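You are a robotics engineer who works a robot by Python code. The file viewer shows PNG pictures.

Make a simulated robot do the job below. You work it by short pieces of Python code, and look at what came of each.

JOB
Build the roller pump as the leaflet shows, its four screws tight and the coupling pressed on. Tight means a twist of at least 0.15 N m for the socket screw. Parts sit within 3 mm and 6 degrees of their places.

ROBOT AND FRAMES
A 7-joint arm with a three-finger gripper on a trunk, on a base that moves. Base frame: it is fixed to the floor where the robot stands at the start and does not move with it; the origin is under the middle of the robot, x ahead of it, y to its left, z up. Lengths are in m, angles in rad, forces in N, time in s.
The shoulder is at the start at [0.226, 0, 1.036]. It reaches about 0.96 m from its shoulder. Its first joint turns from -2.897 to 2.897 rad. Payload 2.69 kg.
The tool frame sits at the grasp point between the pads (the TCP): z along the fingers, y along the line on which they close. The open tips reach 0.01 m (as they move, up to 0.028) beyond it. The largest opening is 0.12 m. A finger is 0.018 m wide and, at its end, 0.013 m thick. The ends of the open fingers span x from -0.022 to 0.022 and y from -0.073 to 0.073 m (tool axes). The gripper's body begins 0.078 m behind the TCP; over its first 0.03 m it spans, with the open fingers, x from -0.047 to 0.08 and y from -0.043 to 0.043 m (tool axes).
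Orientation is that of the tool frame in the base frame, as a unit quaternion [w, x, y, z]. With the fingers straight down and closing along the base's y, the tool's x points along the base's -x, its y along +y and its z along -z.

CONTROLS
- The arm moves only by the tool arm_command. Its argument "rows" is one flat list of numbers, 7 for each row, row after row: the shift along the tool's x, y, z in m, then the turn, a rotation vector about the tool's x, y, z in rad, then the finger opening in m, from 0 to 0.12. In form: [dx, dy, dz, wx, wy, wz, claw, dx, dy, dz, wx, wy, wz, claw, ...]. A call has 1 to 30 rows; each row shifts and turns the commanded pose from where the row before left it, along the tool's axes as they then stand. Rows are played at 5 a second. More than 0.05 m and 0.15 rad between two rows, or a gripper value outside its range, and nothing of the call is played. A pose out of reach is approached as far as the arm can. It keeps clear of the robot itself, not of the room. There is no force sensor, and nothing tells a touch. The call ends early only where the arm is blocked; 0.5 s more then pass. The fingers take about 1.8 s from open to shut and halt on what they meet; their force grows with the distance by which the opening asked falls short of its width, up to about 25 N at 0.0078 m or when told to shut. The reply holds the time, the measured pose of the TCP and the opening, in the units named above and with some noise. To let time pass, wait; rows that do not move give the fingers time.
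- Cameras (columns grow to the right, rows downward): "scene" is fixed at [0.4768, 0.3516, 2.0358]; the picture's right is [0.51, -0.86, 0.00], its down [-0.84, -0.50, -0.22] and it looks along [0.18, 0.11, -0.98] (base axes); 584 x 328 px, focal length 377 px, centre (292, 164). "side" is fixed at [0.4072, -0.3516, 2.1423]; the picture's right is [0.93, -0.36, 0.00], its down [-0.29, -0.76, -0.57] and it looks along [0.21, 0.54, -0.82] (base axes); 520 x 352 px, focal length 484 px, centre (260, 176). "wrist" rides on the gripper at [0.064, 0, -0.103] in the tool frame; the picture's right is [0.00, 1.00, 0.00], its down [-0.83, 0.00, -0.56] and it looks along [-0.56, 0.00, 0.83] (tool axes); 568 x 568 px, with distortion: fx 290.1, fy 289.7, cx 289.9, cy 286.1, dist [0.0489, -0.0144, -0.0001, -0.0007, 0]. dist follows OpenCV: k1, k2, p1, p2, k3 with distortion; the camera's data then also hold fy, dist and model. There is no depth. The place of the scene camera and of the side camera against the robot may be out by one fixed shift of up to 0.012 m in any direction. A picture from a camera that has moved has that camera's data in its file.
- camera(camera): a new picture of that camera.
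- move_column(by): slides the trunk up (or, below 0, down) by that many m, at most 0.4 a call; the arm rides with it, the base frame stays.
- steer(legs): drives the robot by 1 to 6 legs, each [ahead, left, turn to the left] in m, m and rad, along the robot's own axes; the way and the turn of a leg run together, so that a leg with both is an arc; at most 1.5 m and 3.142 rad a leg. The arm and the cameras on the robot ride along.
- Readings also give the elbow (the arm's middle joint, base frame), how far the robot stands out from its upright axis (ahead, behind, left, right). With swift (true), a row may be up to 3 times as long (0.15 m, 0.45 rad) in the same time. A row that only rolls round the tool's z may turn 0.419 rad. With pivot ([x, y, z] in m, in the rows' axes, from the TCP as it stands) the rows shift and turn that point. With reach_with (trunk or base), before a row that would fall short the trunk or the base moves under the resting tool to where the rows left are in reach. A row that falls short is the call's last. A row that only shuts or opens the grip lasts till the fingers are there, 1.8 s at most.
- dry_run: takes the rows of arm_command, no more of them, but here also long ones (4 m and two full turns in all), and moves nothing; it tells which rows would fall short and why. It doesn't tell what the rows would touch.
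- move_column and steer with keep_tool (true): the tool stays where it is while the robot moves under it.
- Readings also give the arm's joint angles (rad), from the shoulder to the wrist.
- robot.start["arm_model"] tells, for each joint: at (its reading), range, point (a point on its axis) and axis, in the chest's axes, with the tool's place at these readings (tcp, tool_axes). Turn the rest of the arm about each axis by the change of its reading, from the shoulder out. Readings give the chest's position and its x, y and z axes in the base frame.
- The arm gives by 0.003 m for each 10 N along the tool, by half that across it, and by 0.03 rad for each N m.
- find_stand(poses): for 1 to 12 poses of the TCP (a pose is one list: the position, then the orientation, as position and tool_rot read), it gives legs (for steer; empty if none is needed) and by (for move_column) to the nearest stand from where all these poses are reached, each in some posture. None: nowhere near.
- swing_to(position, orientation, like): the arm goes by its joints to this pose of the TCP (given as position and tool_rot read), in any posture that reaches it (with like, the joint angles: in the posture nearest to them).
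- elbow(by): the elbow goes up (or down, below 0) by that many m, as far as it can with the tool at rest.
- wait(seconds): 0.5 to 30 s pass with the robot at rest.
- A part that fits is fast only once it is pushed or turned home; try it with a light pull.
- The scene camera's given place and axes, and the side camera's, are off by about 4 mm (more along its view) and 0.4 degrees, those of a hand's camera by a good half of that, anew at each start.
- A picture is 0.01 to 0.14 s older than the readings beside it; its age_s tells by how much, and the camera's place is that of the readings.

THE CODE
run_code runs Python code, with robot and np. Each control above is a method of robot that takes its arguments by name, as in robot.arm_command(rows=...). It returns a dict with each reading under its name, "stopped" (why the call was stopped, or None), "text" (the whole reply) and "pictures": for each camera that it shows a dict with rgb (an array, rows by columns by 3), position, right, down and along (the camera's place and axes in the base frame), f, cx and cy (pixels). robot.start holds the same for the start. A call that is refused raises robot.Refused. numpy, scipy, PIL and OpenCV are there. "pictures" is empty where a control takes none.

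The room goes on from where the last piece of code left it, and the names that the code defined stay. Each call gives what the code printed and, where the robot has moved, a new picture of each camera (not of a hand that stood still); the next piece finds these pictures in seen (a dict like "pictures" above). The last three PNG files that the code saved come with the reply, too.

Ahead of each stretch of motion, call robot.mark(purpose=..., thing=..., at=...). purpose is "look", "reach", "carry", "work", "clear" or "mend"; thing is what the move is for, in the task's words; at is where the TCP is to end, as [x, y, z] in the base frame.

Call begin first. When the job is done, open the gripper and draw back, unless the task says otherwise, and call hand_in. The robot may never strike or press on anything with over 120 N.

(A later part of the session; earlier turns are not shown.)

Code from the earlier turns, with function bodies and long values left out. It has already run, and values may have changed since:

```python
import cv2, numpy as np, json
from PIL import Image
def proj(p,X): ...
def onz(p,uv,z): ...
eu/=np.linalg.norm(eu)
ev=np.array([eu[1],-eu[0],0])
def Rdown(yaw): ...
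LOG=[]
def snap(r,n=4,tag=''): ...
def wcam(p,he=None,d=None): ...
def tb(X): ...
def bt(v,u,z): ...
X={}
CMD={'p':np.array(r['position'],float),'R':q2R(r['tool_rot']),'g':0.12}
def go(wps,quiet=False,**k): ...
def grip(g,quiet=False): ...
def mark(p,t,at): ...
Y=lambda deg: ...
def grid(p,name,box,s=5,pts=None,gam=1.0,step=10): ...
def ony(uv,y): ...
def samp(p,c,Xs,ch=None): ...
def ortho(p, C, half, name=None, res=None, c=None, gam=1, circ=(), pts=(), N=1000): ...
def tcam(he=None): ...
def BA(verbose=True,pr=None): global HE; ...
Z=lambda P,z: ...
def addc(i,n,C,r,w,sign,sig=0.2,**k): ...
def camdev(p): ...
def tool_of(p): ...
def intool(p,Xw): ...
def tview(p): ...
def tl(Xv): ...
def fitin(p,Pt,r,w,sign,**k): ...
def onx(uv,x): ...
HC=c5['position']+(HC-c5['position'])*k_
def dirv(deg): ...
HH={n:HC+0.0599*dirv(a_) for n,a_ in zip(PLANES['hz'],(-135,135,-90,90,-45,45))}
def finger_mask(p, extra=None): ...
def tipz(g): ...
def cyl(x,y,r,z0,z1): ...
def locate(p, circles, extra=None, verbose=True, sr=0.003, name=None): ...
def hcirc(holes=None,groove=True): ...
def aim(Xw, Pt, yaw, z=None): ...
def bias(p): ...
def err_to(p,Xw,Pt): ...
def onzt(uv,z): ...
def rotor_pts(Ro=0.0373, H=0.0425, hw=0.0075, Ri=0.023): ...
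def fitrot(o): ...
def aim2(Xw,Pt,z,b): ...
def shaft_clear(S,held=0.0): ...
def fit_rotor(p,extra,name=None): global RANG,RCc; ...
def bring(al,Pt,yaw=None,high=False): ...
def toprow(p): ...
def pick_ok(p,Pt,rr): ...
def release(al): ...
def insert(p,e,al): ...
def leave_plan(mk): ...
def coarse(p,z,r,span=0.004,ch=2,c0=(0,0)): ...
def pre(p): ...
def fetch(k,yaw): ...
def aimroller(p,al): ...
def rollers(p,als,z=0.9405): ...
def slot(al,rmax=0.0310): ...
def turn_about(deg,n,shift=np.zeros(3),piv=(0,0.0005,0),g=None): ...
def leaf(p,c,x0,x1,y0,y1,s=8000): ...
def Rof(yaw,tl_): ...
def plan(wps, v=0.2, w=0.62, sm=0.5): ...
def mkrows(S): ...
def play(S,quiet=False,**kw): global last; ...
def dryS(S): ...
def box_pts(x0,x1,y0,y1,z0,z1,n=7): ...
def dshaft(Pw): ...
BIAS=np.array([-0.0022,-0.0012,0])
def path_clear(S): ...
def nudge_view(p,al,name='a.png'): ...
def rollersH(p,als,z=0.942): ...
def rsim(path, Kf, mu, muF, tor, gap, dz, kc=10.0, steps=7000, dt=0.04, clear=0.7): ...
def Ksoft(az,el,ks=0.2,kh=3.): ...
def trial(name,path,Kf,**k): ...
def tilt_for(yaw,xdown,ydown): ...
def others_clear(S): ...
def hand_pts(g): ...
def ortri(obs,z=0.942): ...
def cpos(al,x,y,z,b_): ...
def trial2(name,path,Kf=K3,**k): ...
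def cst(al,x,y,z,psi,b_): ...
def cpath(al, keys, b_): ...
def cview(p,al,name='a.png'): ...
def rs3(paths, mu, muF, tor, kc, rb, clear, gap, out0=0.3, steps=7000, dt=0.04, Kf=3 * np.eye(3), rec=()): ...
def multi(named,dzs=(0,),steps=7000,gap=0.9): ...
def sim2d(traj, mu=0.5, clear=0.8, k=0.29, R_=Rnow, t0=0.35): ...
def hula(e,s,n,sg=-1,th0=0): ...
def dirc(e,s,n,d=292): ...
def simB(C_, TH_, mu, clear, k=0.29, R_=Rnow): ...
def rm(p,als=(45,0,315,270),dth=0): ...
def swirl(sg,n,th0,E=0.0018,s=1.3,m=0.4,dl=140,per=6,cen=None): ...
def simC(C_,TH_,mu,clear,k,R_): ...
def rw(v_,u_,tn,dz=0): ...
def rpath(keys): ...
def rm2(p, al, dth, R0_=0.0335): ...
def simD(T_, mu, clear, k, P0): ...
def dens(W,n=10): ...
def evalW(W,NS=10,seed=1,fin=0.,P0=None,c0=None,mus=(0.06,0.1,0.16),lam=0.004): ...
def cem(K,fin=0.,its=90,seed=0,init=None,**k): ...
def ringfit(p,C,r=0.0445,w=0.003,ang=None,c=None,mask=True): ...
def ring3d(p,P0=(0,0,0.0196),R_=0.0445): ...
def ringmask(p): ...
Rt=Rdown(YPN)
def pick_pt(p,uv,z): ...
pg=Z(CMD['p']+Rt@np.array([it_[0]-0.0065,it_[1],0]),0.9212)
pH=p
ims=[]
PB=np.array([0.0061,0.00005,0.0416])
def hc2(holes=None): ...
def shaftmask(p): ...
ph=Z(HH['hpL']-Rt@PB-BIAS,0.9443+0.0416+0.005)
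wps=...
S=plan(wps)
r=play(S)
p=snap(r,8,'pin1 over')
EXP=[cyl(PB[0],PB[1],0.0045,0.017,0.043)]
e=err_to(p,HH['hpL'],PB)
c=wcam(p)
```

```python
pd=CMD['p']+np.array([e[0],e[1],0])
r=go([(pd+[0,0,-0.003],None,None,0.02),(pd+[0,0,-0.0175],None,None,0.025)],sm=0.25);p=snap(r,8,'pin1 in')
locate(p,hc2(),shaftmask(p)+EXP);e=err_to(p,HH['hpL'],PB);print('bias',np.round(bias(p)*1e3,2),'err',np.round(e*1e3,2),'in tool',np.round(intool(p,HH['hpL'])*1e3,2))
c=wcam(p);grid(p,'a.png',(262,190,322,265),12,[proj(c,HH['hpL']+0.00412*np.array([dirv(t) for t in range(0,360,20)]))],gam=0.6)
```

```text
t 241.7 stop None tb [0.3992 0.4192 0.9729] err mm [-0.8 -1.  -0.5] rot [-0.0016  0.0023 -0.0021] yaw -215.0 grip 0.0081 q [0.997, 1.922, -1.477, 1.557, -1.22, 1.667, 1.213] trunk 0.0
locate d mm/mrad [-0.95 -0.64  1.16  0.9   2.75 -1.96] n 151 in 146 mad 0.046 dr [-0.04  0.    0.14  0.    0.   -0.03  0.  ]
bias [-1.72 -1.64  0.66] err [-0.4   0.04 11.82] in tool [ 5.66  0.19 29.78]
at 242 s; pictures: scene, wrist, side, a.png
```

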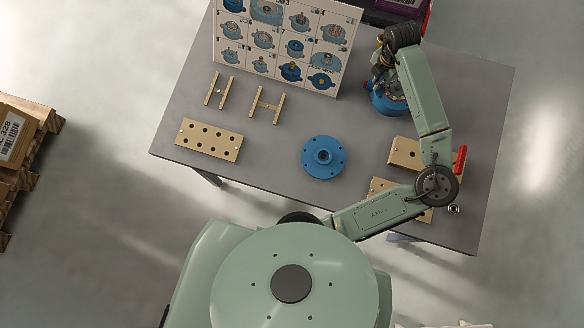

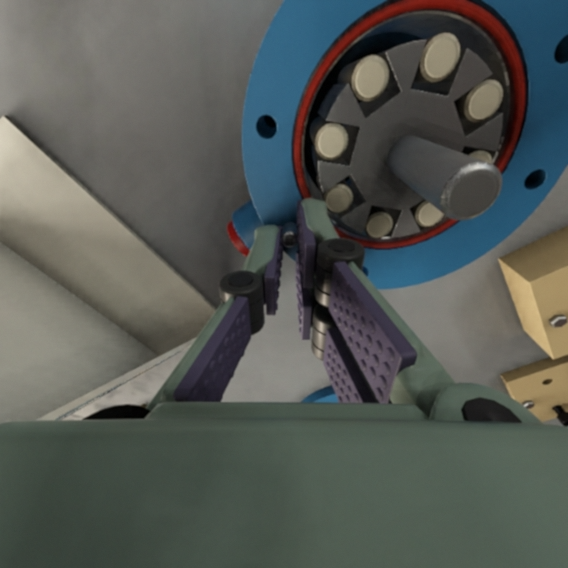

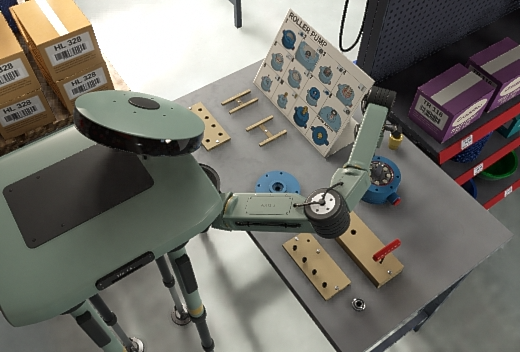

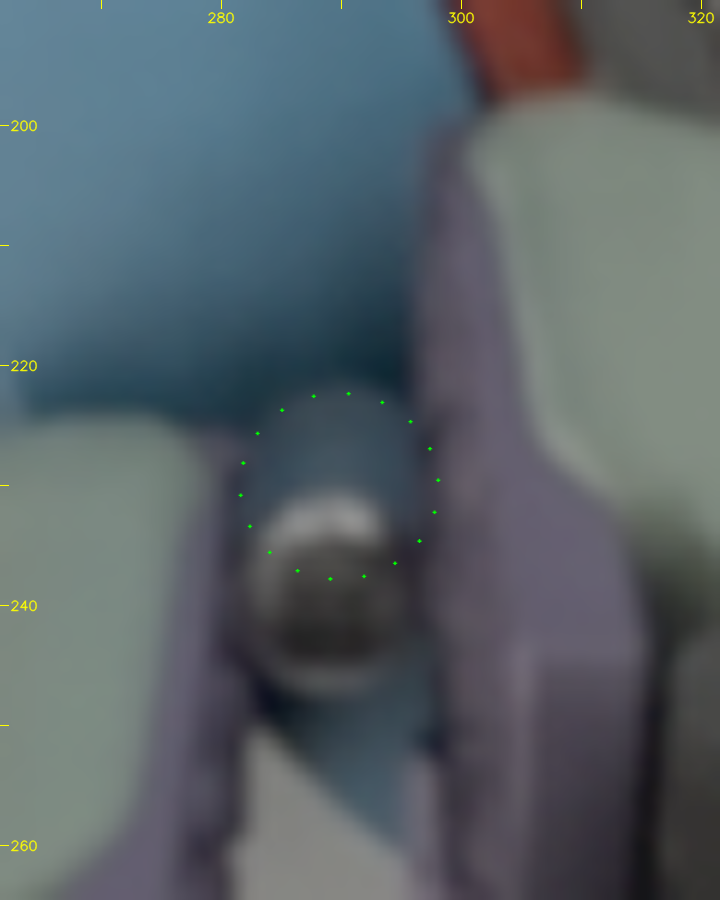

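```python
r=go([(CMD['p']+[-0.0003,0,-0.0018],None,None,0.01)],sm=0.1);p=snap(r,6,'pin1 push')
locate(p,hc2(),shaftmask(p)+EXP);e=err_to(p,HH['hpL'],PB);print('bias',np.round(bias(p)*1e3,2),'err',np.round(e*1e3,2))
mark('clear','dowel pin',CMD['p']+[0,0,0.025])
r=go([(CMD['p']+[0,0,0.001],None,0.016),(CMD['p']+[0,0,0.022],None,0.02,0.08)],sm=0.25);p=snap(r,8,'pin1 free')
locate(p,hc2(),shaftmask(p)+EXP)
c=wcam(p);grid(p,'a.png',(262,185,322,250),12,[proj(c,HH['hpL']+0.00412*np.array([dirv(t) for t in range(0,360,20)])),proj(c,HH['hpL']+[0,0,0.012]+0.0028*np.array([dirv(t) for t in range(0,360,30)]))],gam=0.6)
```

```text
t 242.2 stop None tb [0.399  0.4192 0.9728] err mm [-0.7 -1.1  1.2] rot [-0.0008 -0.0039 -0.0001] yaw -215.0 grip 0.0081 q [1.002, 1.922, -1.475, 1.562, -1.222, 1.662, 1.215] trunk 0.0
locate d mm/mrad [-0.87 -0.55  1.01  0.57  6.04 -3.96] n 149 in 146 mad 0.044 dr [-0.06  0.    0.12  0.    0.   -0.04 -0.01]
bias [-1.54 -1.65  2.21] err [-0.4   0.04 12.06]
t 243.5 stop None tb [0.3977 0.421  0.9932] err mm [-2.4  0.4 -0.4] rot [-0.0011 -0.0059 -0.0021] yaw -215.0 grip 0.0205 q [0.997, 1.948, -1.452, 1.538, -1.199, 1.689, 1.208] trunk 0.0
locate d mm/mrad [ 0.23 -1.1   0.98  0.78  4.52 -2.89] n 212 in 205 mad 0.05 dr [-0.07  0.    0.02  1.1   0.   -0.07 -0.03]
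at 243 s; pictures: scene, wrist, side, a.png
```

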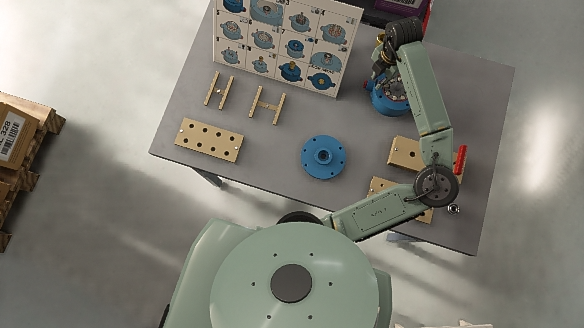

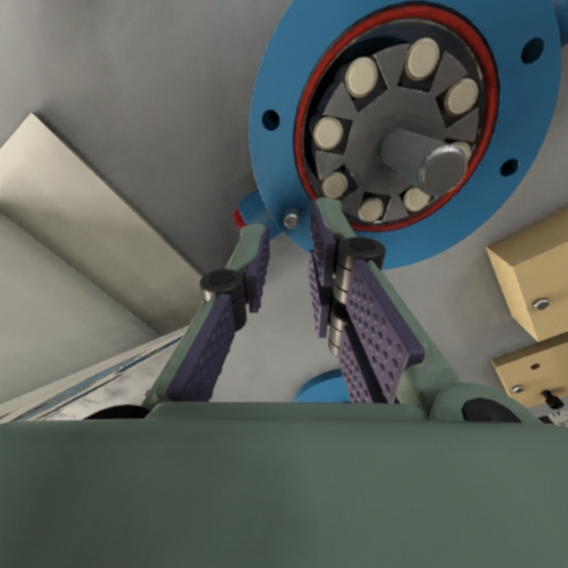

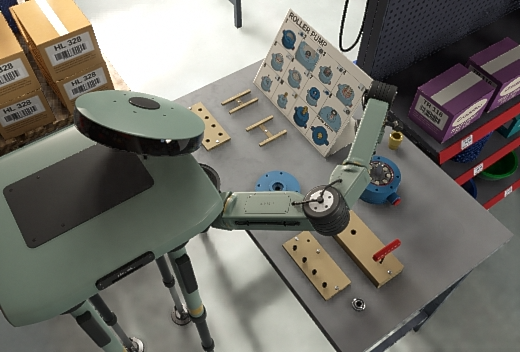

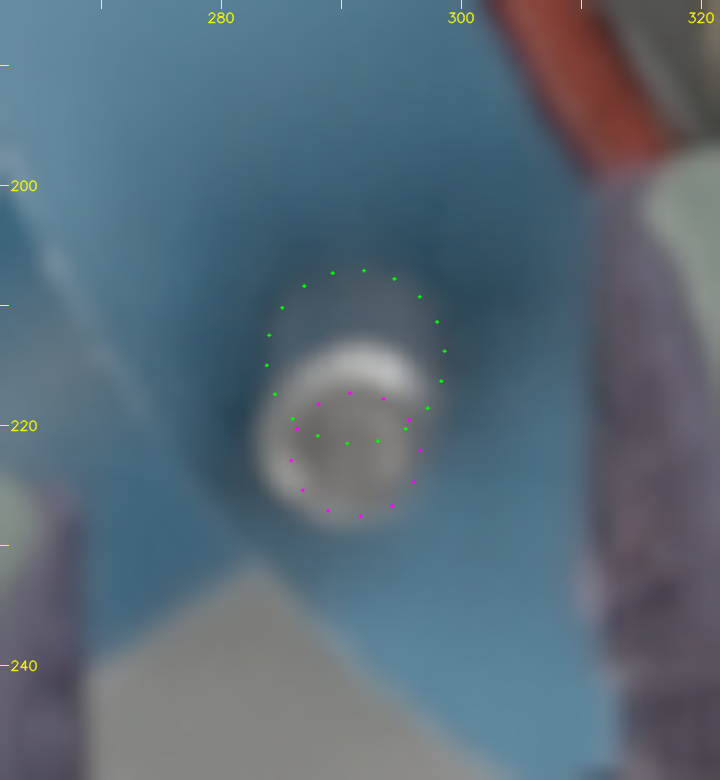

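```python
pg1=pg.copy();pg=pg1+bt(0.1113,0.2687,0)-bt(0.1112,0.3133,0)
wps=[(bt(0.33,0.39,1.005),None,None,0.2),(Z(pg,0.975)+0.02*dirv(25),None,None,0.25),(Z(pg,0.945),None,0.02,0.15),(pg,None,0.018,0.06)]
S=plan(wps);print(path_clear(S+np.r_[BIAS,0,0,0,0]),others_clear(S))
mark('reach','dowel pin',pg)
r=play(S);p=snap(r,8,'pin2 pre')
grid(p,'a.png',(240,190,340,290),9,[proj(tcam(),np.array([[0.0065+0.0028*np.cos(t),0.0028*np.sin(t),0.018] for t in np.arange(0,6.28,0.5)]))],gam=0.7)
```

```text
0.022262688862333607 [ 12.8  12.8  52.8 119.2]
t 246.4 stop None tb [0.1053 0.2716 0.9185] err mm [-1.9 -0.5 -2.7] rot [ 0.0008  0.0039 -0.0021] yaw -215.0 grip 0.0183 q [1.993, 1.756, -1.278, 2.316, -1.232, 1.656, 0.983] trunk 0.0
at 246 s; pictures: scene, wrist, side, a.png
```

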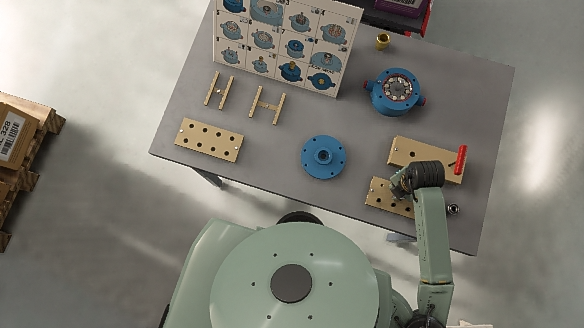

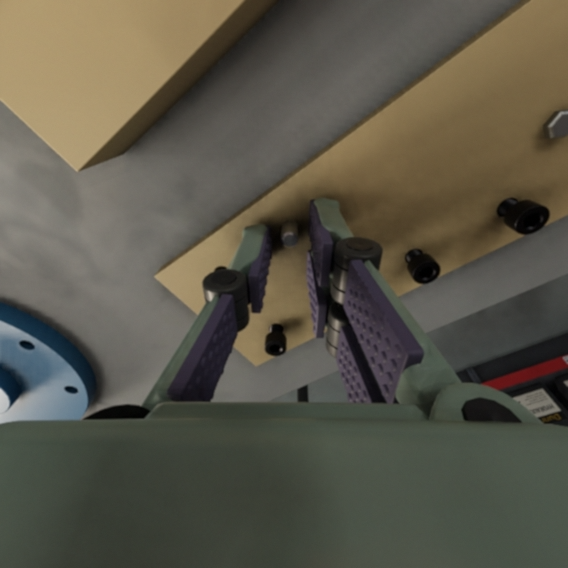

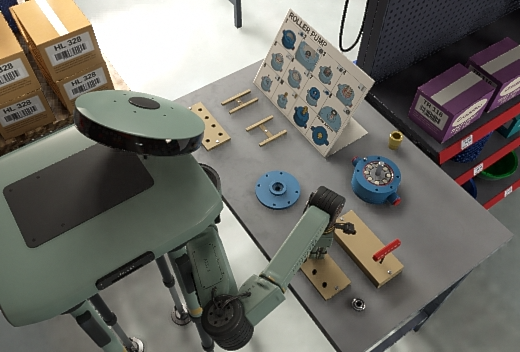

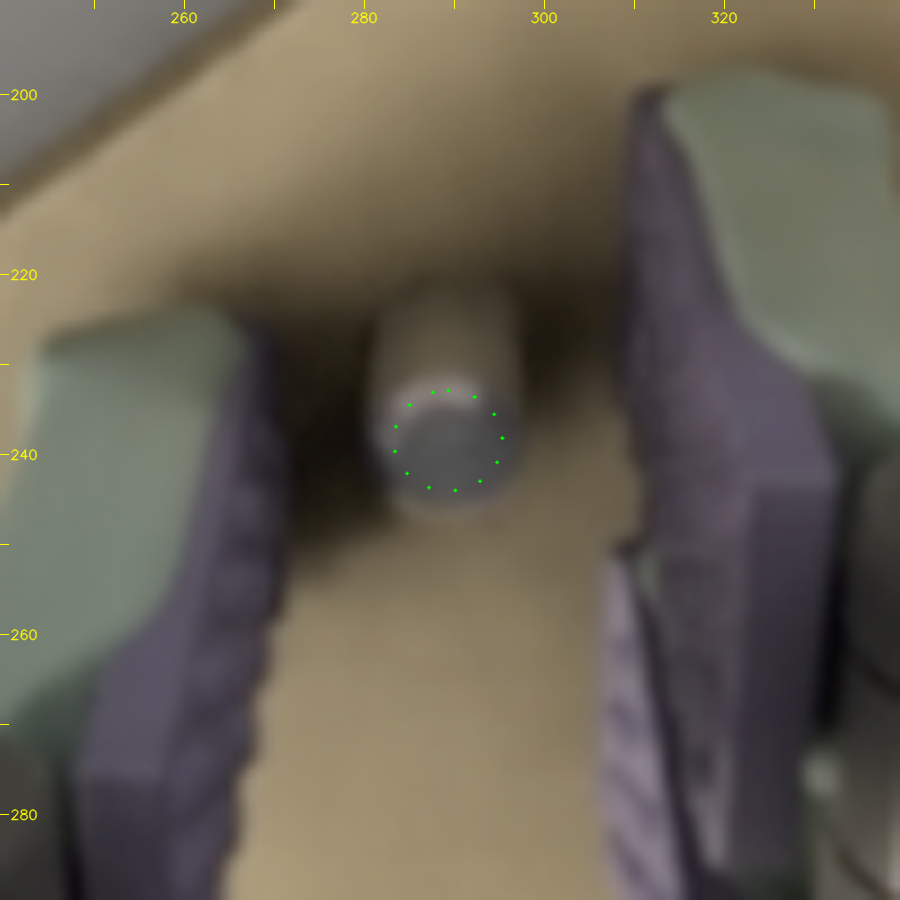

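```python
r=grip(0.002,True);pH=snap(r,6,'pin2 held')
PB=np.array([0.0059,0.0,0.0413])
ph=Z(HH['hpR']-Rt@PB-np.array([-0.0022,-0.0016,0]),0.9443+0.0413+0.005)
wps=[(CMD['p']+[0,0,0.014],None,None,0.05),(CMD['p']+[0,0,0.04],None,None,0.12),(bt(0.17,0.275,1.0),None,None,0.2),(Z(ph,1.012)-0.03*ev,None,None,0.25),(Z(ph,1.006),None,None,0.15),(ph,None,None,0.05)]
S=plan(wps,sm=0.4);print(path_clear(S+np.r_[BIAS,0,0,0,0]),others_clear(S))
mark('carry','dowel pin',Z(ph,0.973))
r=play(S);p=snap(r,8,'pin2 over')
pinmask=lambda p,names:[[intool(p,q_) for q_ in cyl(HH[n][0],HH[n][1],0.0055,0.944,0.957)] for n in names]
locate(p,hc2(),shaftmask(p)+EXP+pinmask(p,['hpL']),name='b.png');e=err_to(p,HH['hpR'],PB);print('bias',np.round(bias(p)*1e3,2),'err',np.round(e*1e3,2),'in tool',np.round(intool(p,HH['hpR'])*1e3,2))
c=wcam(p);grid(p,'a.png',(262,190,322,265),12,[proj(c,HH['hpR']+0.00412*np.array([dirv(t) for t in range(0,360,20)])),proj(tcam(),PB+np.array([[0.00365*np.cos(t),0.00365*np.sin(t),-0.0011] for t in np.arange(-1.5,1.6,0.3)]))],gam=0.6)
```

```text
0.031286301454985094 [ 17.7  17.7  57.7 121.8]
t 250.1 stop None tb [0.3973 0.2997 0.9902] err mm [-2.4 -0.9 -0.4] rot [ 0.0008  0.0039 -0.0021] yaw -215.0 grip 0.0078 q [1.124, 1.93, -1.492, 1.396, -1.225, 1.707, 0.929] trunk 0.0
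locate d mm/mrad [-0.33  0.37  0.7  -0.62  1.47 -2.89] n 146 in 134 mad 0.052 dr [ 0.    0.   -0.06  0.   -0.05 -0.11  0.12]
bias [-2.77 -0.51  0.3 ] err [ 0.8  -1.07 -5.31] in tool [ 7.07  0.68 46.61]
at 250 s; pictures: scene, wrist, side, b.png, a.png
```

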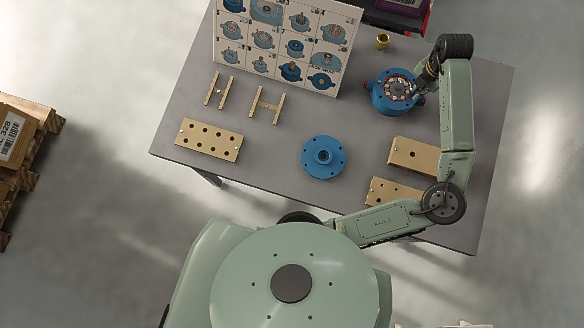

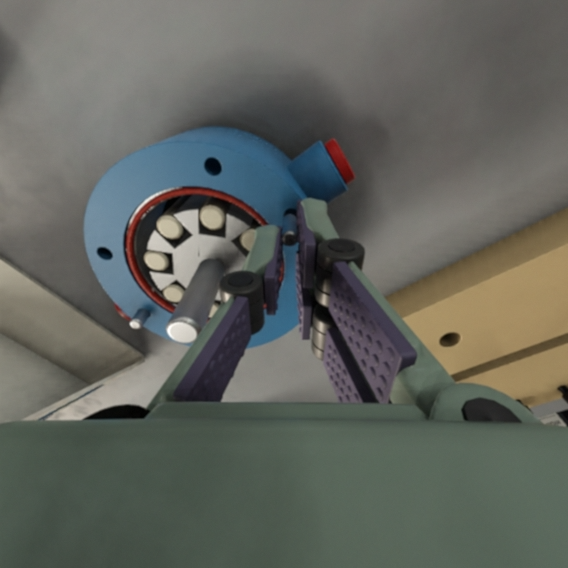

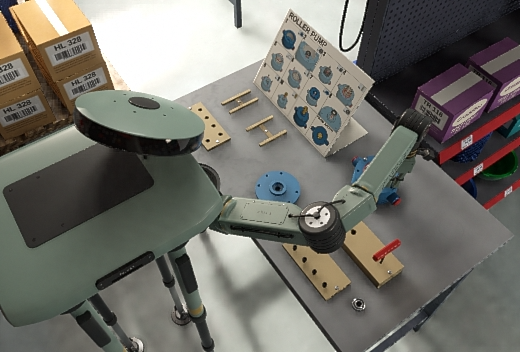

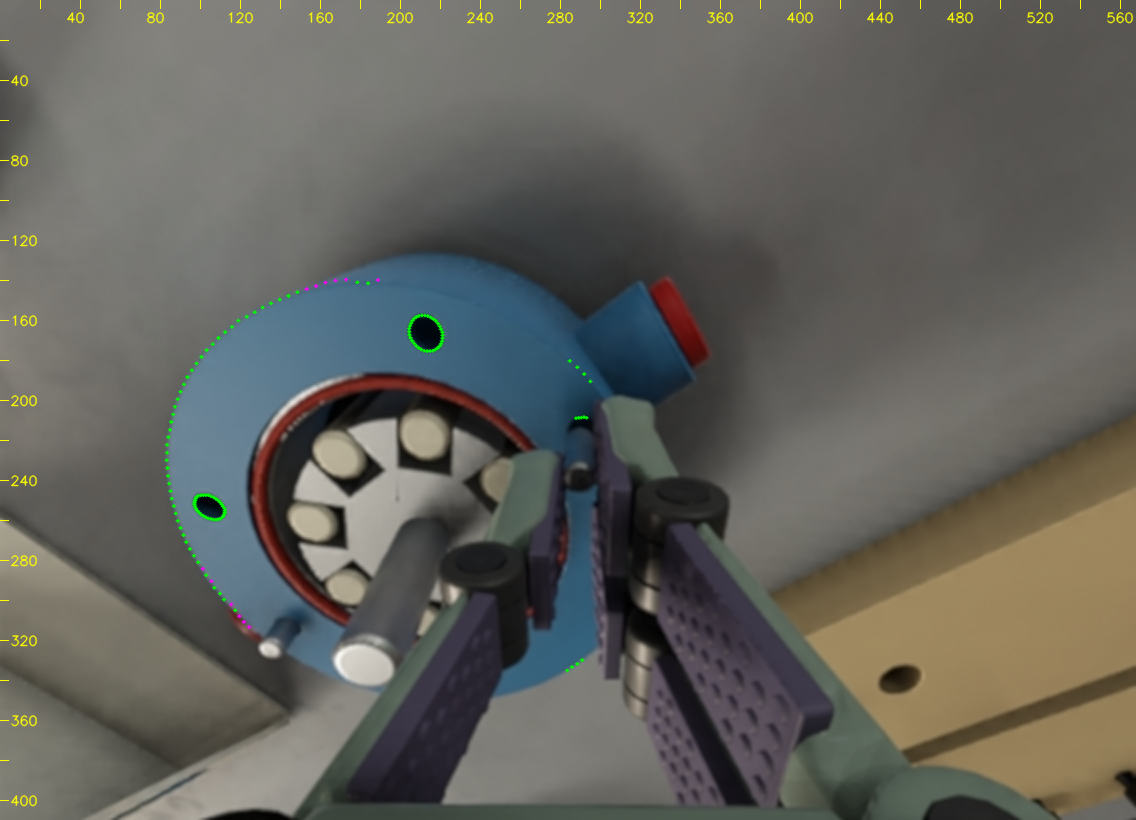

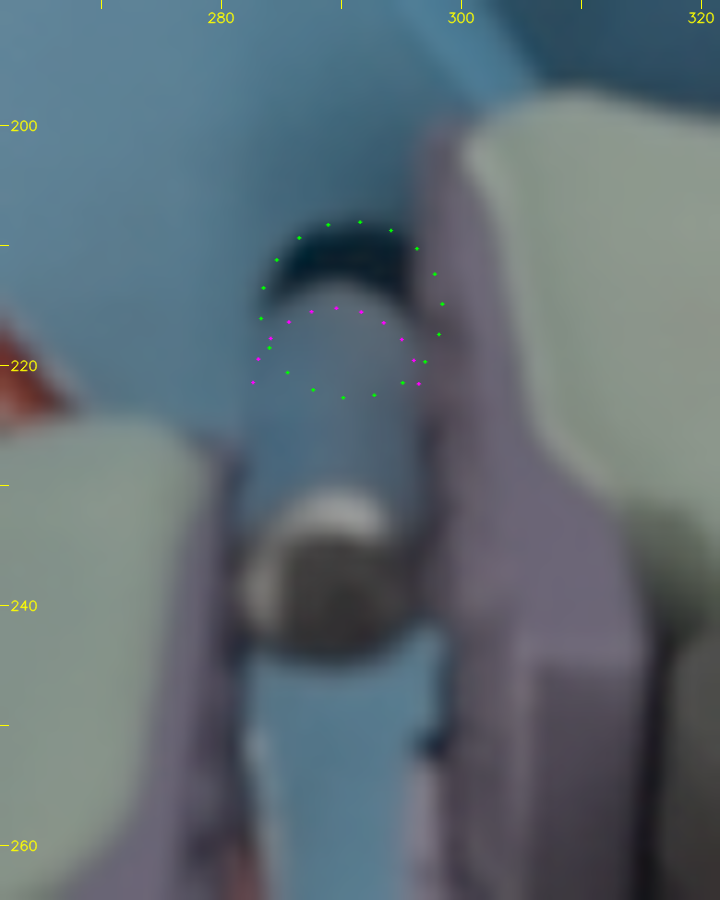

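```python
PB=np.array([0.0068,0.0,0.0415]);e=err_to(p,HH['hpR'],PB)
pd=CMD['p']+np.array([e[0],e[1],0])
r=go([(pd+[0,0,-0.003],None,None,0.02),(pd+[0,0,-0.0187],None,None,0.025)],sm=0.25);p=snap(r,8,'pin2 in')
locate(p,hc2(),shaftmask(p)+EXP+pinmask(p,['hpL']));e=err_to(p,HH['hpR'],PB);print('bias',np.round(bias(p)*1e3,2),'err',np.round(e*1e3,2),'in tool',np.round(intool(p,HH['hpR'])*1e3,2))
c=wcam(p);grid(p,'a.png',(262,190,322,265),12,[proj(c,HH['hpR']+0.00412*np.array([dirv(t) for t in range(0,360,20)]))],gam=0.6)
```

```text
t 251.5 stop None tb [0.3981 0.2993 0.9745] err mm [-1.5 -0.4  2.6] rot [ 0.002  -0.0004 -0.0044] yaw -215.0 grip 0.0078 q [1.133, 1.909, -1.506, 1.421, -1.243, 1.679, 0.937] trunk 0.0
locate d mm/mrad [-0.99 -0.6   0.19 -0.14  3.22 -0.84] n 151 in 133 mad 0.054 dr [ 0.    0.   -0.   -0.   -0.03 -0.09  0.08]
bias [-2.5  -0.95  2.79] err [-0.38  0.37 11.09] in tool [ 6.27 -0.21 30.42]
at 252 s; pictures: scene, wrist, side, a.png
```

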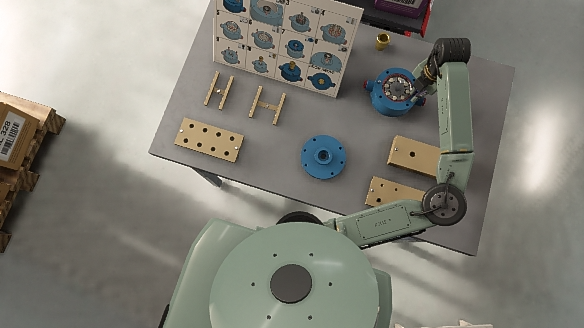

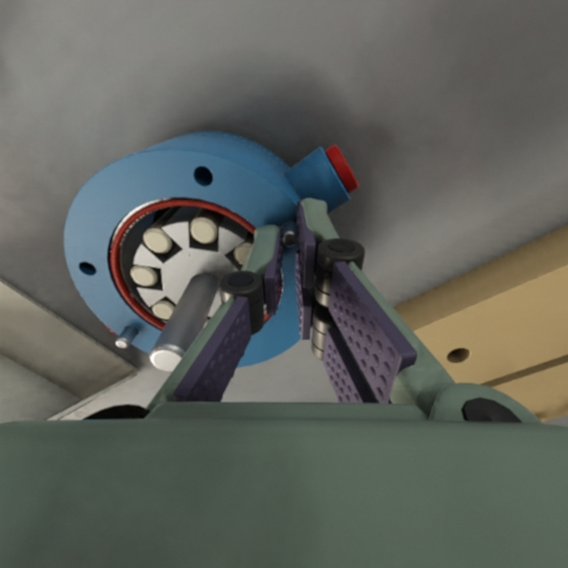

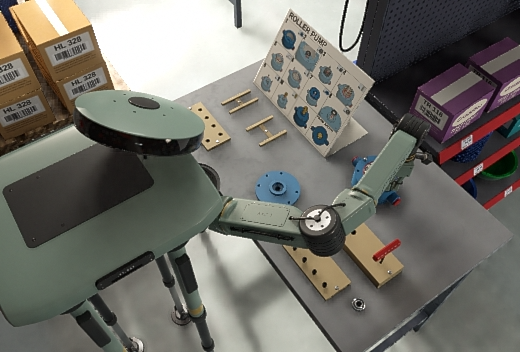

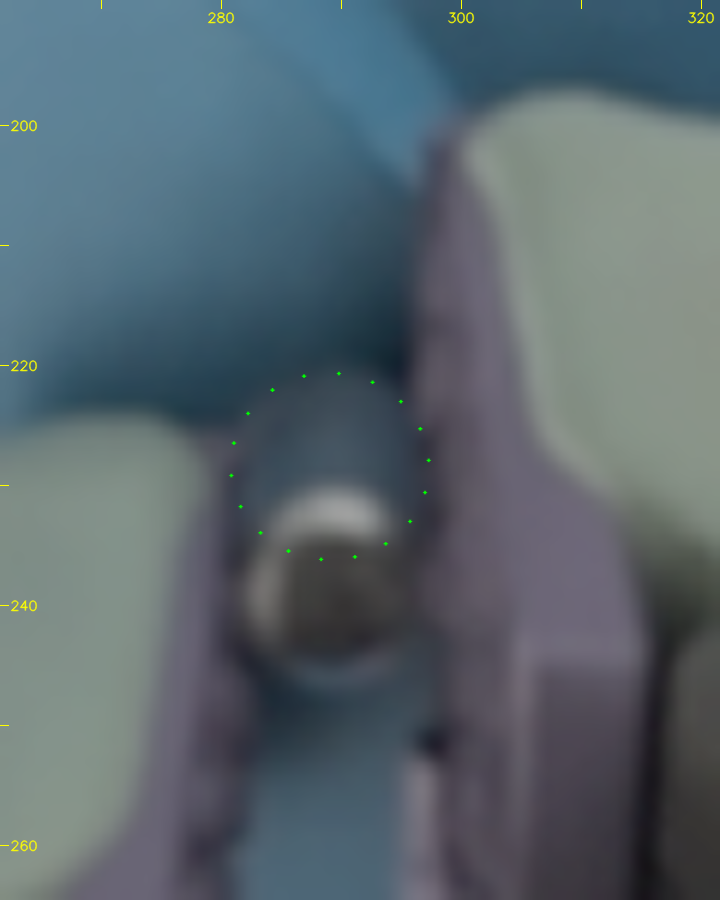

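```python
CCv=(X['cpL']+X['cpR']+X['cfL']+X['cfR']+X['cnL']+X['cnR'])/6;print(tb(CCv))
mark('clear','dowel pin',CMD['p']+[0,0,0.025])
r=go([(CMD['p']+[0,0,0.002],None,0.016),(CMD['p']+[0,0,0.024],None,0.022,0.08)],sm=0.25);p=snap(r,6,'pin2 free')
locate(p,hc2(),shaftmask(p)+EXP+pinmask(p,['hpL','hpR']))
c=wcam(p);grid(p,'b.png',(262,185,322,250),10,[proj(c,HH['hpR']+0.00412*np.array([dirv(t) for t in range(0,360,20)])),proj(c,HH['hpR']+[0,0,0.012]+0.0028*np.array([dirv(t) for t in range(0,360,30)]))],gam=0.6)
YC=Y(-90.8);ph=Z(CCv,0.965)
wps=[(bt(0.32,0.32,1.025),Y(-190),0.04),(Z(CCv,1.0)+0.015*dirv(-45),Y(-100),0.072),(ph,YC,None,0.1)]
S=plan(wps,w=0.7);print(path_clear(S+np.r_[BIAS,0,0,0,0]),others_clear(S))
mark('reach','cover',Z(CCv,0.921))
r=play(S);p=snap(r,8,'cover hover')
ortho(p,Z(CCv,0.8914),0.08,'a.png',gam=0.8,circ=[(Z(CCv,0.8914),0.0697)]+[(X[k],0.0042) for k in ('cpL','cpR','cfL','cfR','cnL','cnR')])
```

```text
[0.1414 0.5089 0.8915]
t 252.8 stop None tb [0.3982 0.299  0.9959] err mm [-1.3 -0.7 -0. ] rot [ 0.002  -0.0004 -0.0044] yaw -215.0 grip 0.0217 q [1.127, 1.936, -1.487, 1.391, -1.222, 1.709, 0.927] trunk 0.0
locate d mm/mrad [-1.46 -0.41 -0.08 -0.38  0.83 -0.51] n 175 in 158 mad 0.071 dr [-0.25 -0.   -0.    0.   -0.07 -0.12  0.02]
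0.02226865257487948 [ 24.7  24.7  64.7 131.6]
t 256.9 stop None tb [0.14   0.5106 0.9655] err mm [-1.7  1.3  0.5] rot [-0.0016  0.0013 -0.0022] yaw -90.8 grip 0.0722 q [1.299, 1.805, -1.061, 2.436, -1.028, 1.703, -0.312] trunk 0.0
at 257 s; pictures: scene, wrist, side, b.png, a.png
```

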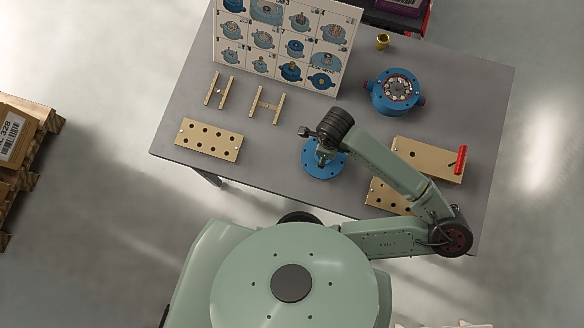

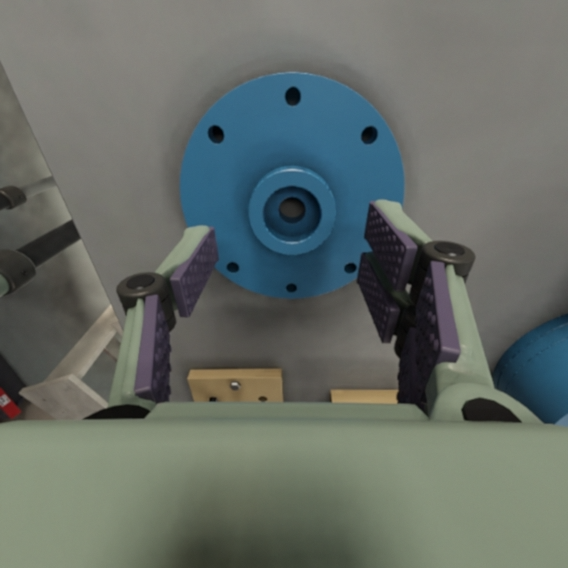

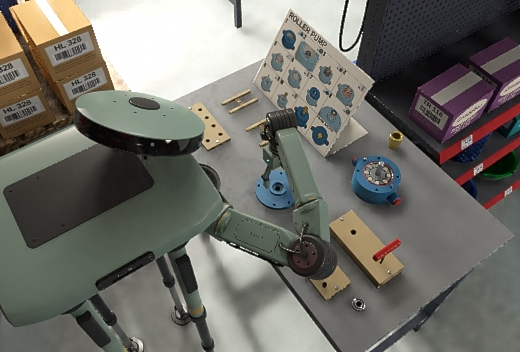

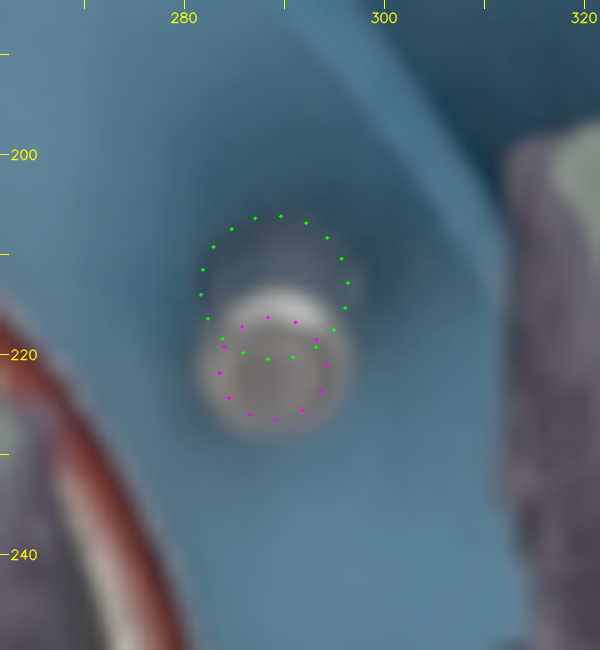

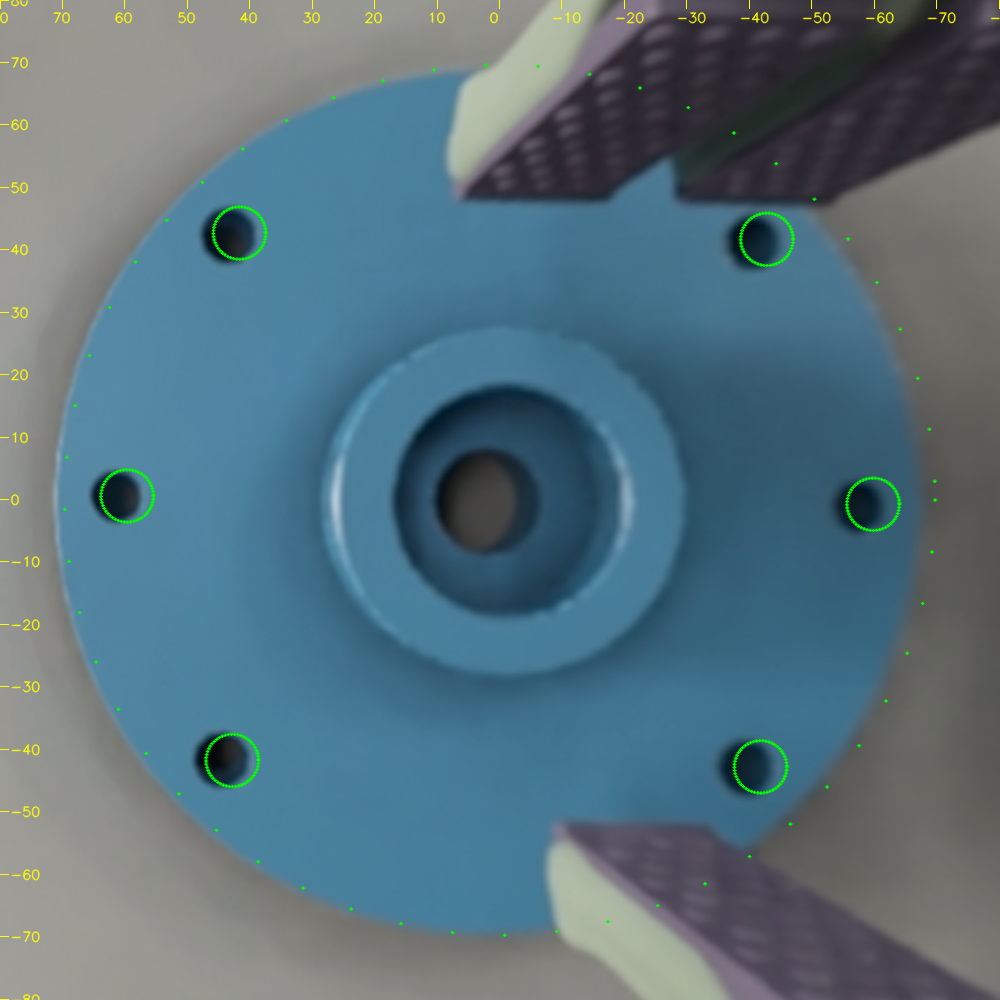

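```python
print({k:(round(float(np.hypot(*(v_-HC)[:2]))*1e3,2),round(float(np.degrees(np.arctan2((v_-HC)@eu,(v_-HC)@ev))),2)) for k,v_ in HH.items()})
CZ=0.8915;CM=Z(CCv,CZ);CANG=-0.8
def ccirc(CM=CM,ang=CANG): return [(CM+0.0599*dirv(t+ang),0.0042,0.0025,1,2) for t in (45,90,135,225,270,315)]+[(CM,0.0697,0.0025,0,(-1,0,1))]
locate(p,ccirc(),name='b.png')
def cover_in_tool(p,CM=CM,ang=CANG):
    t_,R_=tool_of(p);c_=R_.T@(CM-t_);xa=R_.T@dirv(90+ang);n_=R_.T@np.array([0,0,-1.])
    print('cover in tool',np.round(c_*1e3,2),'hole line deg',round(float(np.degrees(np.arctan2(xa[1],xa[0]))),2),'normal mrad',np.round(n_[:2]*1e3,1));return c_,xa,n_
c_,xa,n_=cover_in_tool(p)
pg=Z(CMD['p']+CMD['R']@np.array([c_[0],c_[1],0]),0.9212)
r=go([(pg+[0,0,0.012],None,0.066,0.08),(pg,None,0.064,0.04)],sm=0.3);p=snap(r,8,'cover pre')
locate(p,ccirc(),name='a.png');c_,xa,n_=cover_in_tool(p)
```

```text
{'hnR': (59.9, -135.16), 'hnL': (59.9, 134.84), 'hpR': (59.9, -90.16), 'hpL': (59.9, 89.84), 'hfR': (59.9, -45.16), 'hfL': (59.9, 44.84)}
locate d mm/mrad [ 0.57 -1.44  1.53  0.46 -0.78 -2.39] n 333 in 328 mad 0.051 dr [ 0.14 -0.24  0.1   0.06 -0.33 -0.04  0.03]
cover in tool [-0.01  1.21 75.53] hole line deg -0.1 normal mrad [1.  0.7]
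t 258.6 stop None tb [0.1421 0.5086 0.9206] err mm [-0.4 -0.4 -0.6] rot [-0.0031  0.0025 -0.0022] yaw -90.8 grip 0.0646 q [1.306, 1.766, -1.19, 2.498, -1.147, 1.634, -0.305] trunk 0.0
locate d mm/mrad [-1.05 -0.17  1.75  2.88 -1.44 -2.41] n 290 in 288 mad 0.048 dr [ 0.2  -0.12  0.18  0.11 -0.3   0.    0.03]
cover in tool [ 0.22  0.35 30.85] hole line deg -0.11 normal mrad [-0.   1.1]
at 259 s; pictures: scene, wrist, side, b.png, a.png
```

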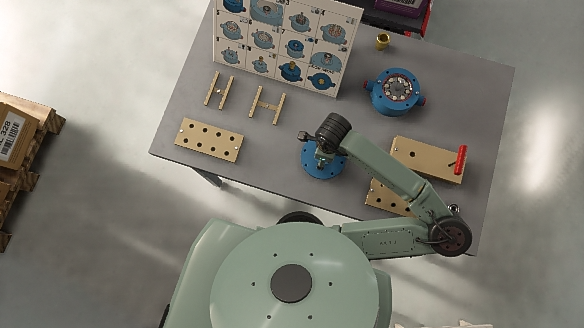

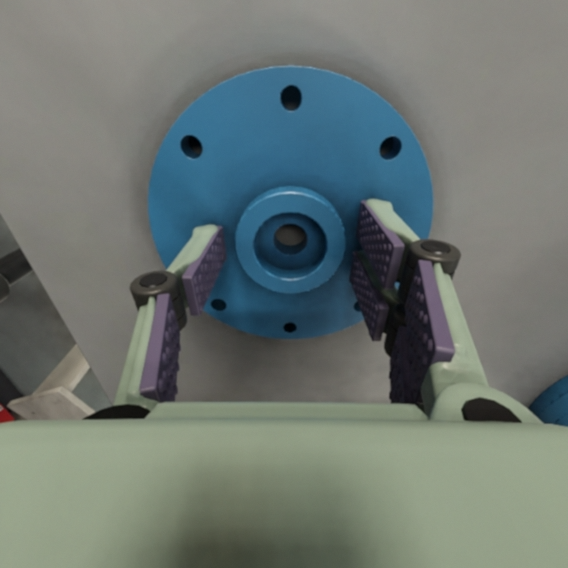

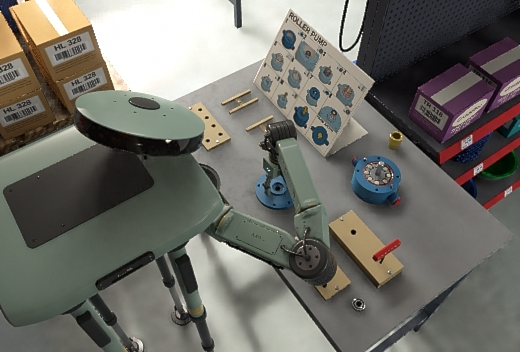

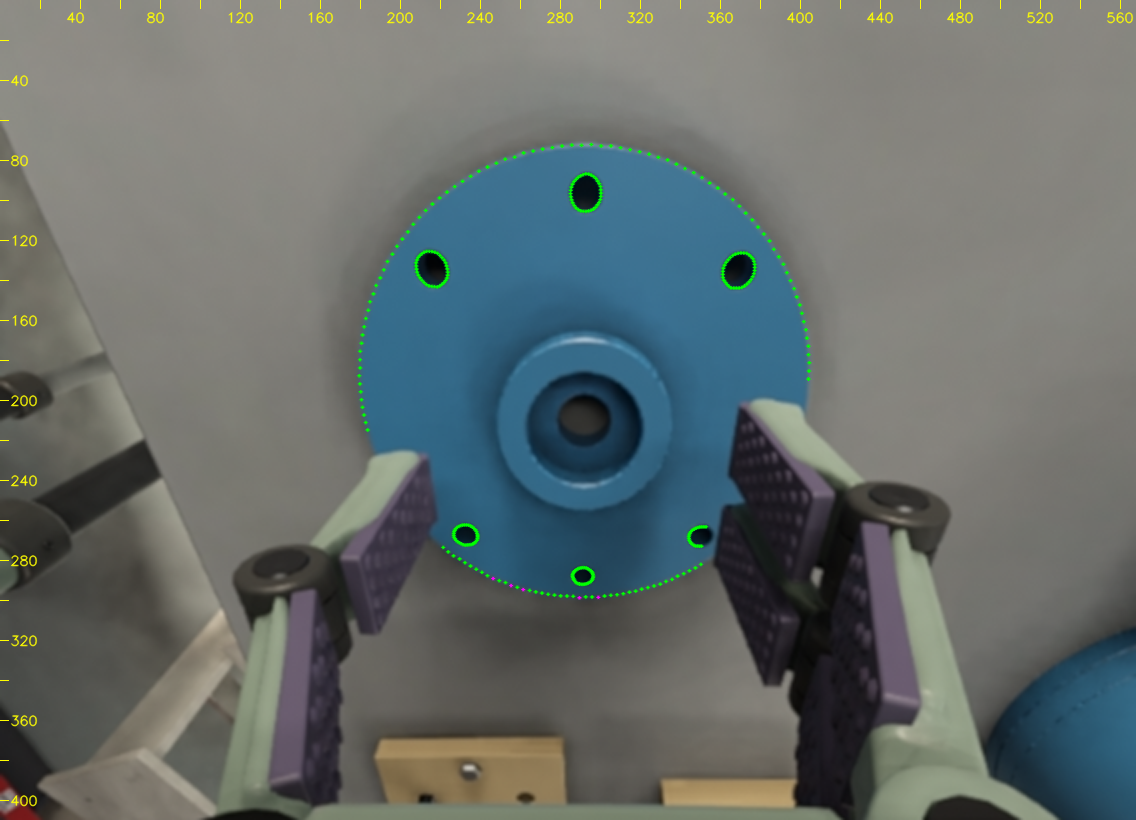

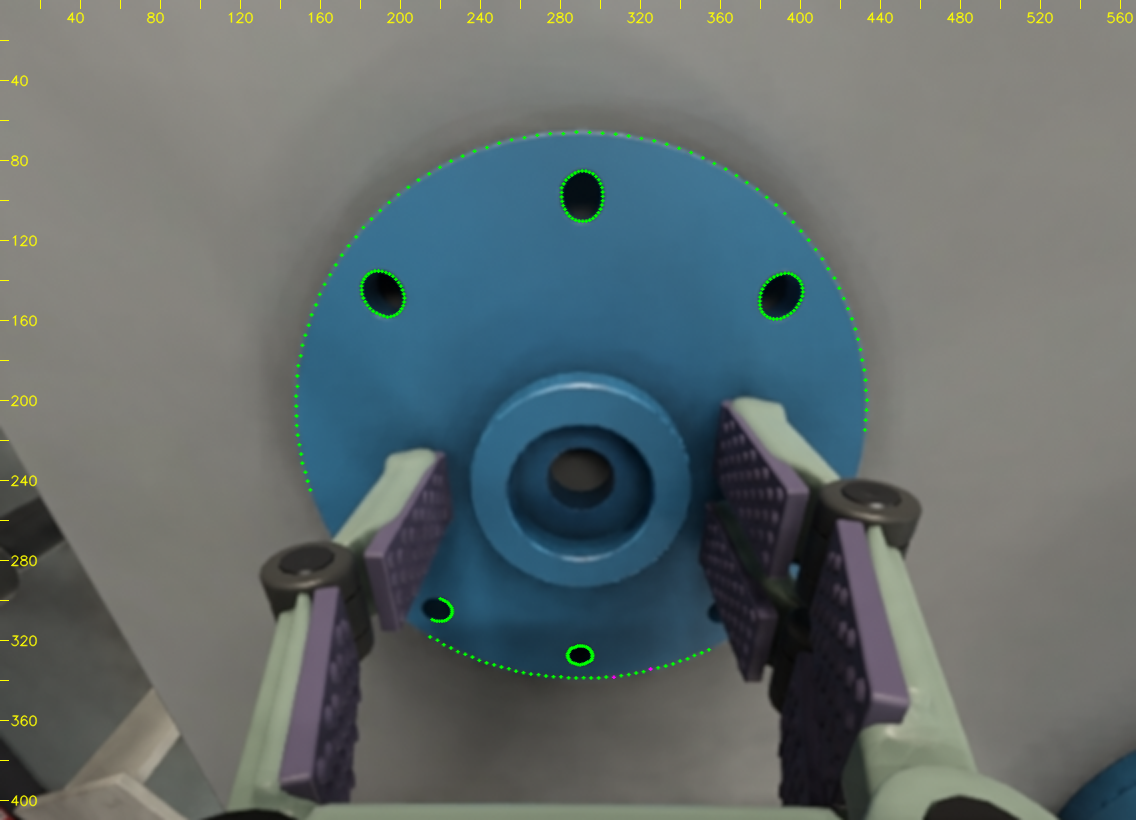

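```python
r=go([(CMD['p']+[0,0,-0.0016],None,0.058,0.02),(None,None,0.04)],sm=0.2)
p=snap(r,4,'cover held')
mark('carry','cover',Z(HC,0.986))
r=go([(CMD['p']+[0,0,0.012],None,None,0.03),(CMD['p']+[0,0,0.045]+0.004*dirv(-30),None,None,0.1)],sm=0.3);p=snap(r,8,'cover up')
def held_cover(p,c0=np.array([0,0.0002,0.0293]),name=None):
    q=dict(p);q['R']=Rdown(Y(-90));q['tcp']=np.zeros(3);q['d']=np.zeros(6);CM_=q['R']@c0
    locate(q,ccirc(CM_,0),sr=0.04,name=name);return cover_in_tool(q,CM_,0)
held_cover(LOG[-2]);CT,xa,n_=held_cover(p,name='a.png')
```

```text
t 259.5 stop None tb [0.1424 0.509  0.9201] err mm [-0.2  0.   0.5] rot [-0.0003  0.0028 -0.0022] yaw -90.8 grip 0.0538 q [1.304, 1.766, -1.194, 2.496, -1.148, 1.634, -0.305] trunk 0.0
t 261.2 stop None tb [0.1462 0.5071 0.9634] err mm [ 0.2  0.2 -1.2] rot [-0.0003  0.0028 -0.0022] yaw -90.8 grip 0.0538 q [1.3, 1.81, -1.077, 2.424, -1.037, 1.696, -0.332] trunk 0.0
locate d mm/mrad [ 0.07  0.08  1.05 -0.54  2.47 -4.21] n 268 in 265 mad 0.055 dr [ 0.19 -0.14  0.18  0.   -0.3   0.    0.01]
cover in tool [-0.06  0.2  30.35] hole line deg -0.08 normal mrad [-0.   2.5]
locate d mm/mrad [ 0.05  0.02  1.14 -1.71  3.02 -2.74] n 268 in 252 mad 0.058 dr [ 0.13  0.22  0.35 -0.   -0.28  0.   -0.09]
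cover in tool [ 0.02  0.25 30.44] hole line deg 0.0 normal mrad [1.  3.3]
at 261 s; pictures: scene, wrist, side, a.png
```

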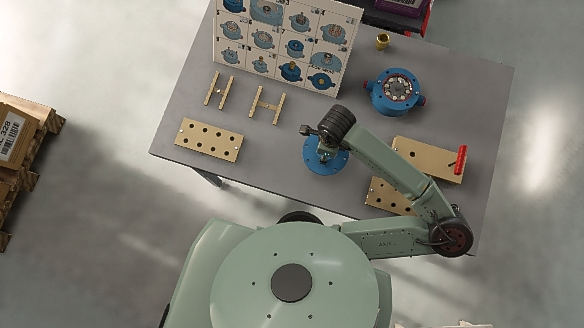

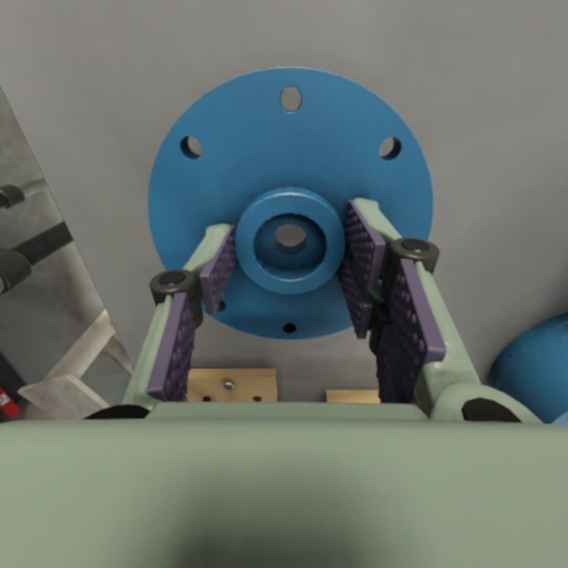

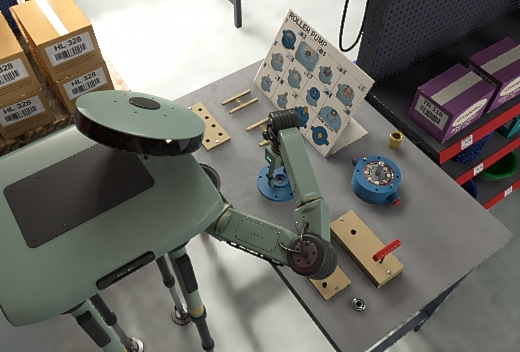

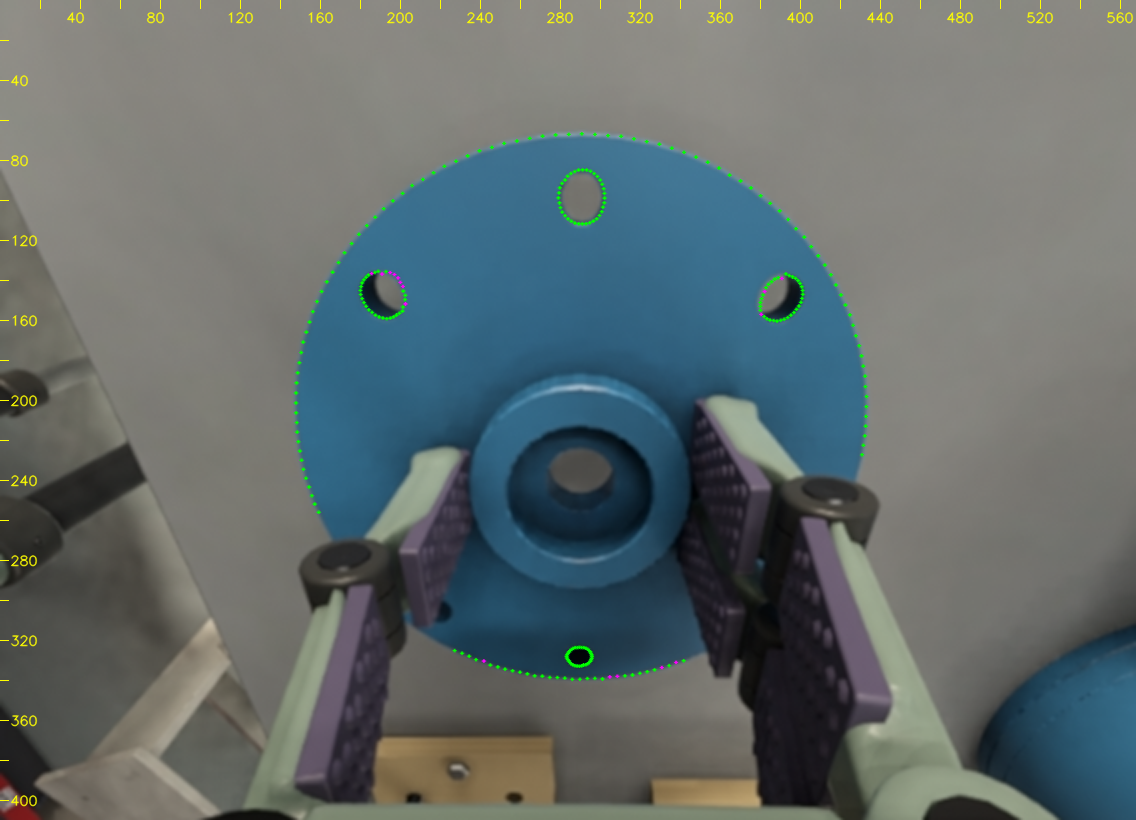

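```python
YC=Y(-89.9);Rt=Rdown(YC);CB=CT+[0,0,0.012]
ph=Z(HC-0.0005*ev-Rt@CB-BIAS,1.046)
wps=[(bt(0.19,0.48,1.03),None,None,0.15),(bt(0.30,0.415,1.062),YC,None,0.18),(Z(ph,1.058),None,None,0.15),(ph,None,None,0.04)]
S=plan(wps)
cp_=np.array([s[:3]+Rt@CB+rr_*dirv(t) for s in S for t in range(0,360,10) for rr_ in (0.02,0.045,0.07)]);print(dshaft(cp_),(cp_[np.hypot(*(cp_-HC)[:,:2].T)<0.08][:,2].min()))
r=play(S);p=snap(r,10,'cover over');CT2,_,_=held_cover(p)
p['d']=np.r_[CMD['p']+BIAS-p['tcp'],0,0,0]
c=wcam(p);cir=lambda C,rr_,n=24:proj(c,C+rr_*np.array([dirv(t) for t in np.arange(n)*360/n]))
SHT=Z(HC-0.0008*ev-0.0001*eu,0.998)
grid(p,'a.png',(255,205,325,275),12,[cir(SHT,0.0062),cir(SHT-[0,0,0.0013],0.0075)],gam=0.6)
grid(p,'b.png',(270,75,312,120),16,[cir(HH['hpL']+[0,0,0.012],0.0027)],gam=0.7)
```

```text
0.01096319349872439 1.0035563853846388
t 265.1 stop None tb [0.4036 0.3562 1.0464] err mm [-0.4 -0.1  0.4] rot [ 0.0031 -0.0025 -0.0051] yaw -89.9 grip 0.0538 q [1.012, 1.895, -1.295, 1.361, -1.295, 1.892, -1.122] trunk 0.0
locate d mm/mrad [ 0.05  0.07  1.38 -2.71  2.64 -3.24] n 268 in 252 mad 0.077 dr [ 0.23 -0.02  0.34  0.   -0.22  0.   -0.01]
cover in tool [ 0.01  0.24 30.68] hole line deg -0.03 normal mrad [2.  3.2]
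at 265 s; pictures: scene, wrist, side, a.png, b.png
```

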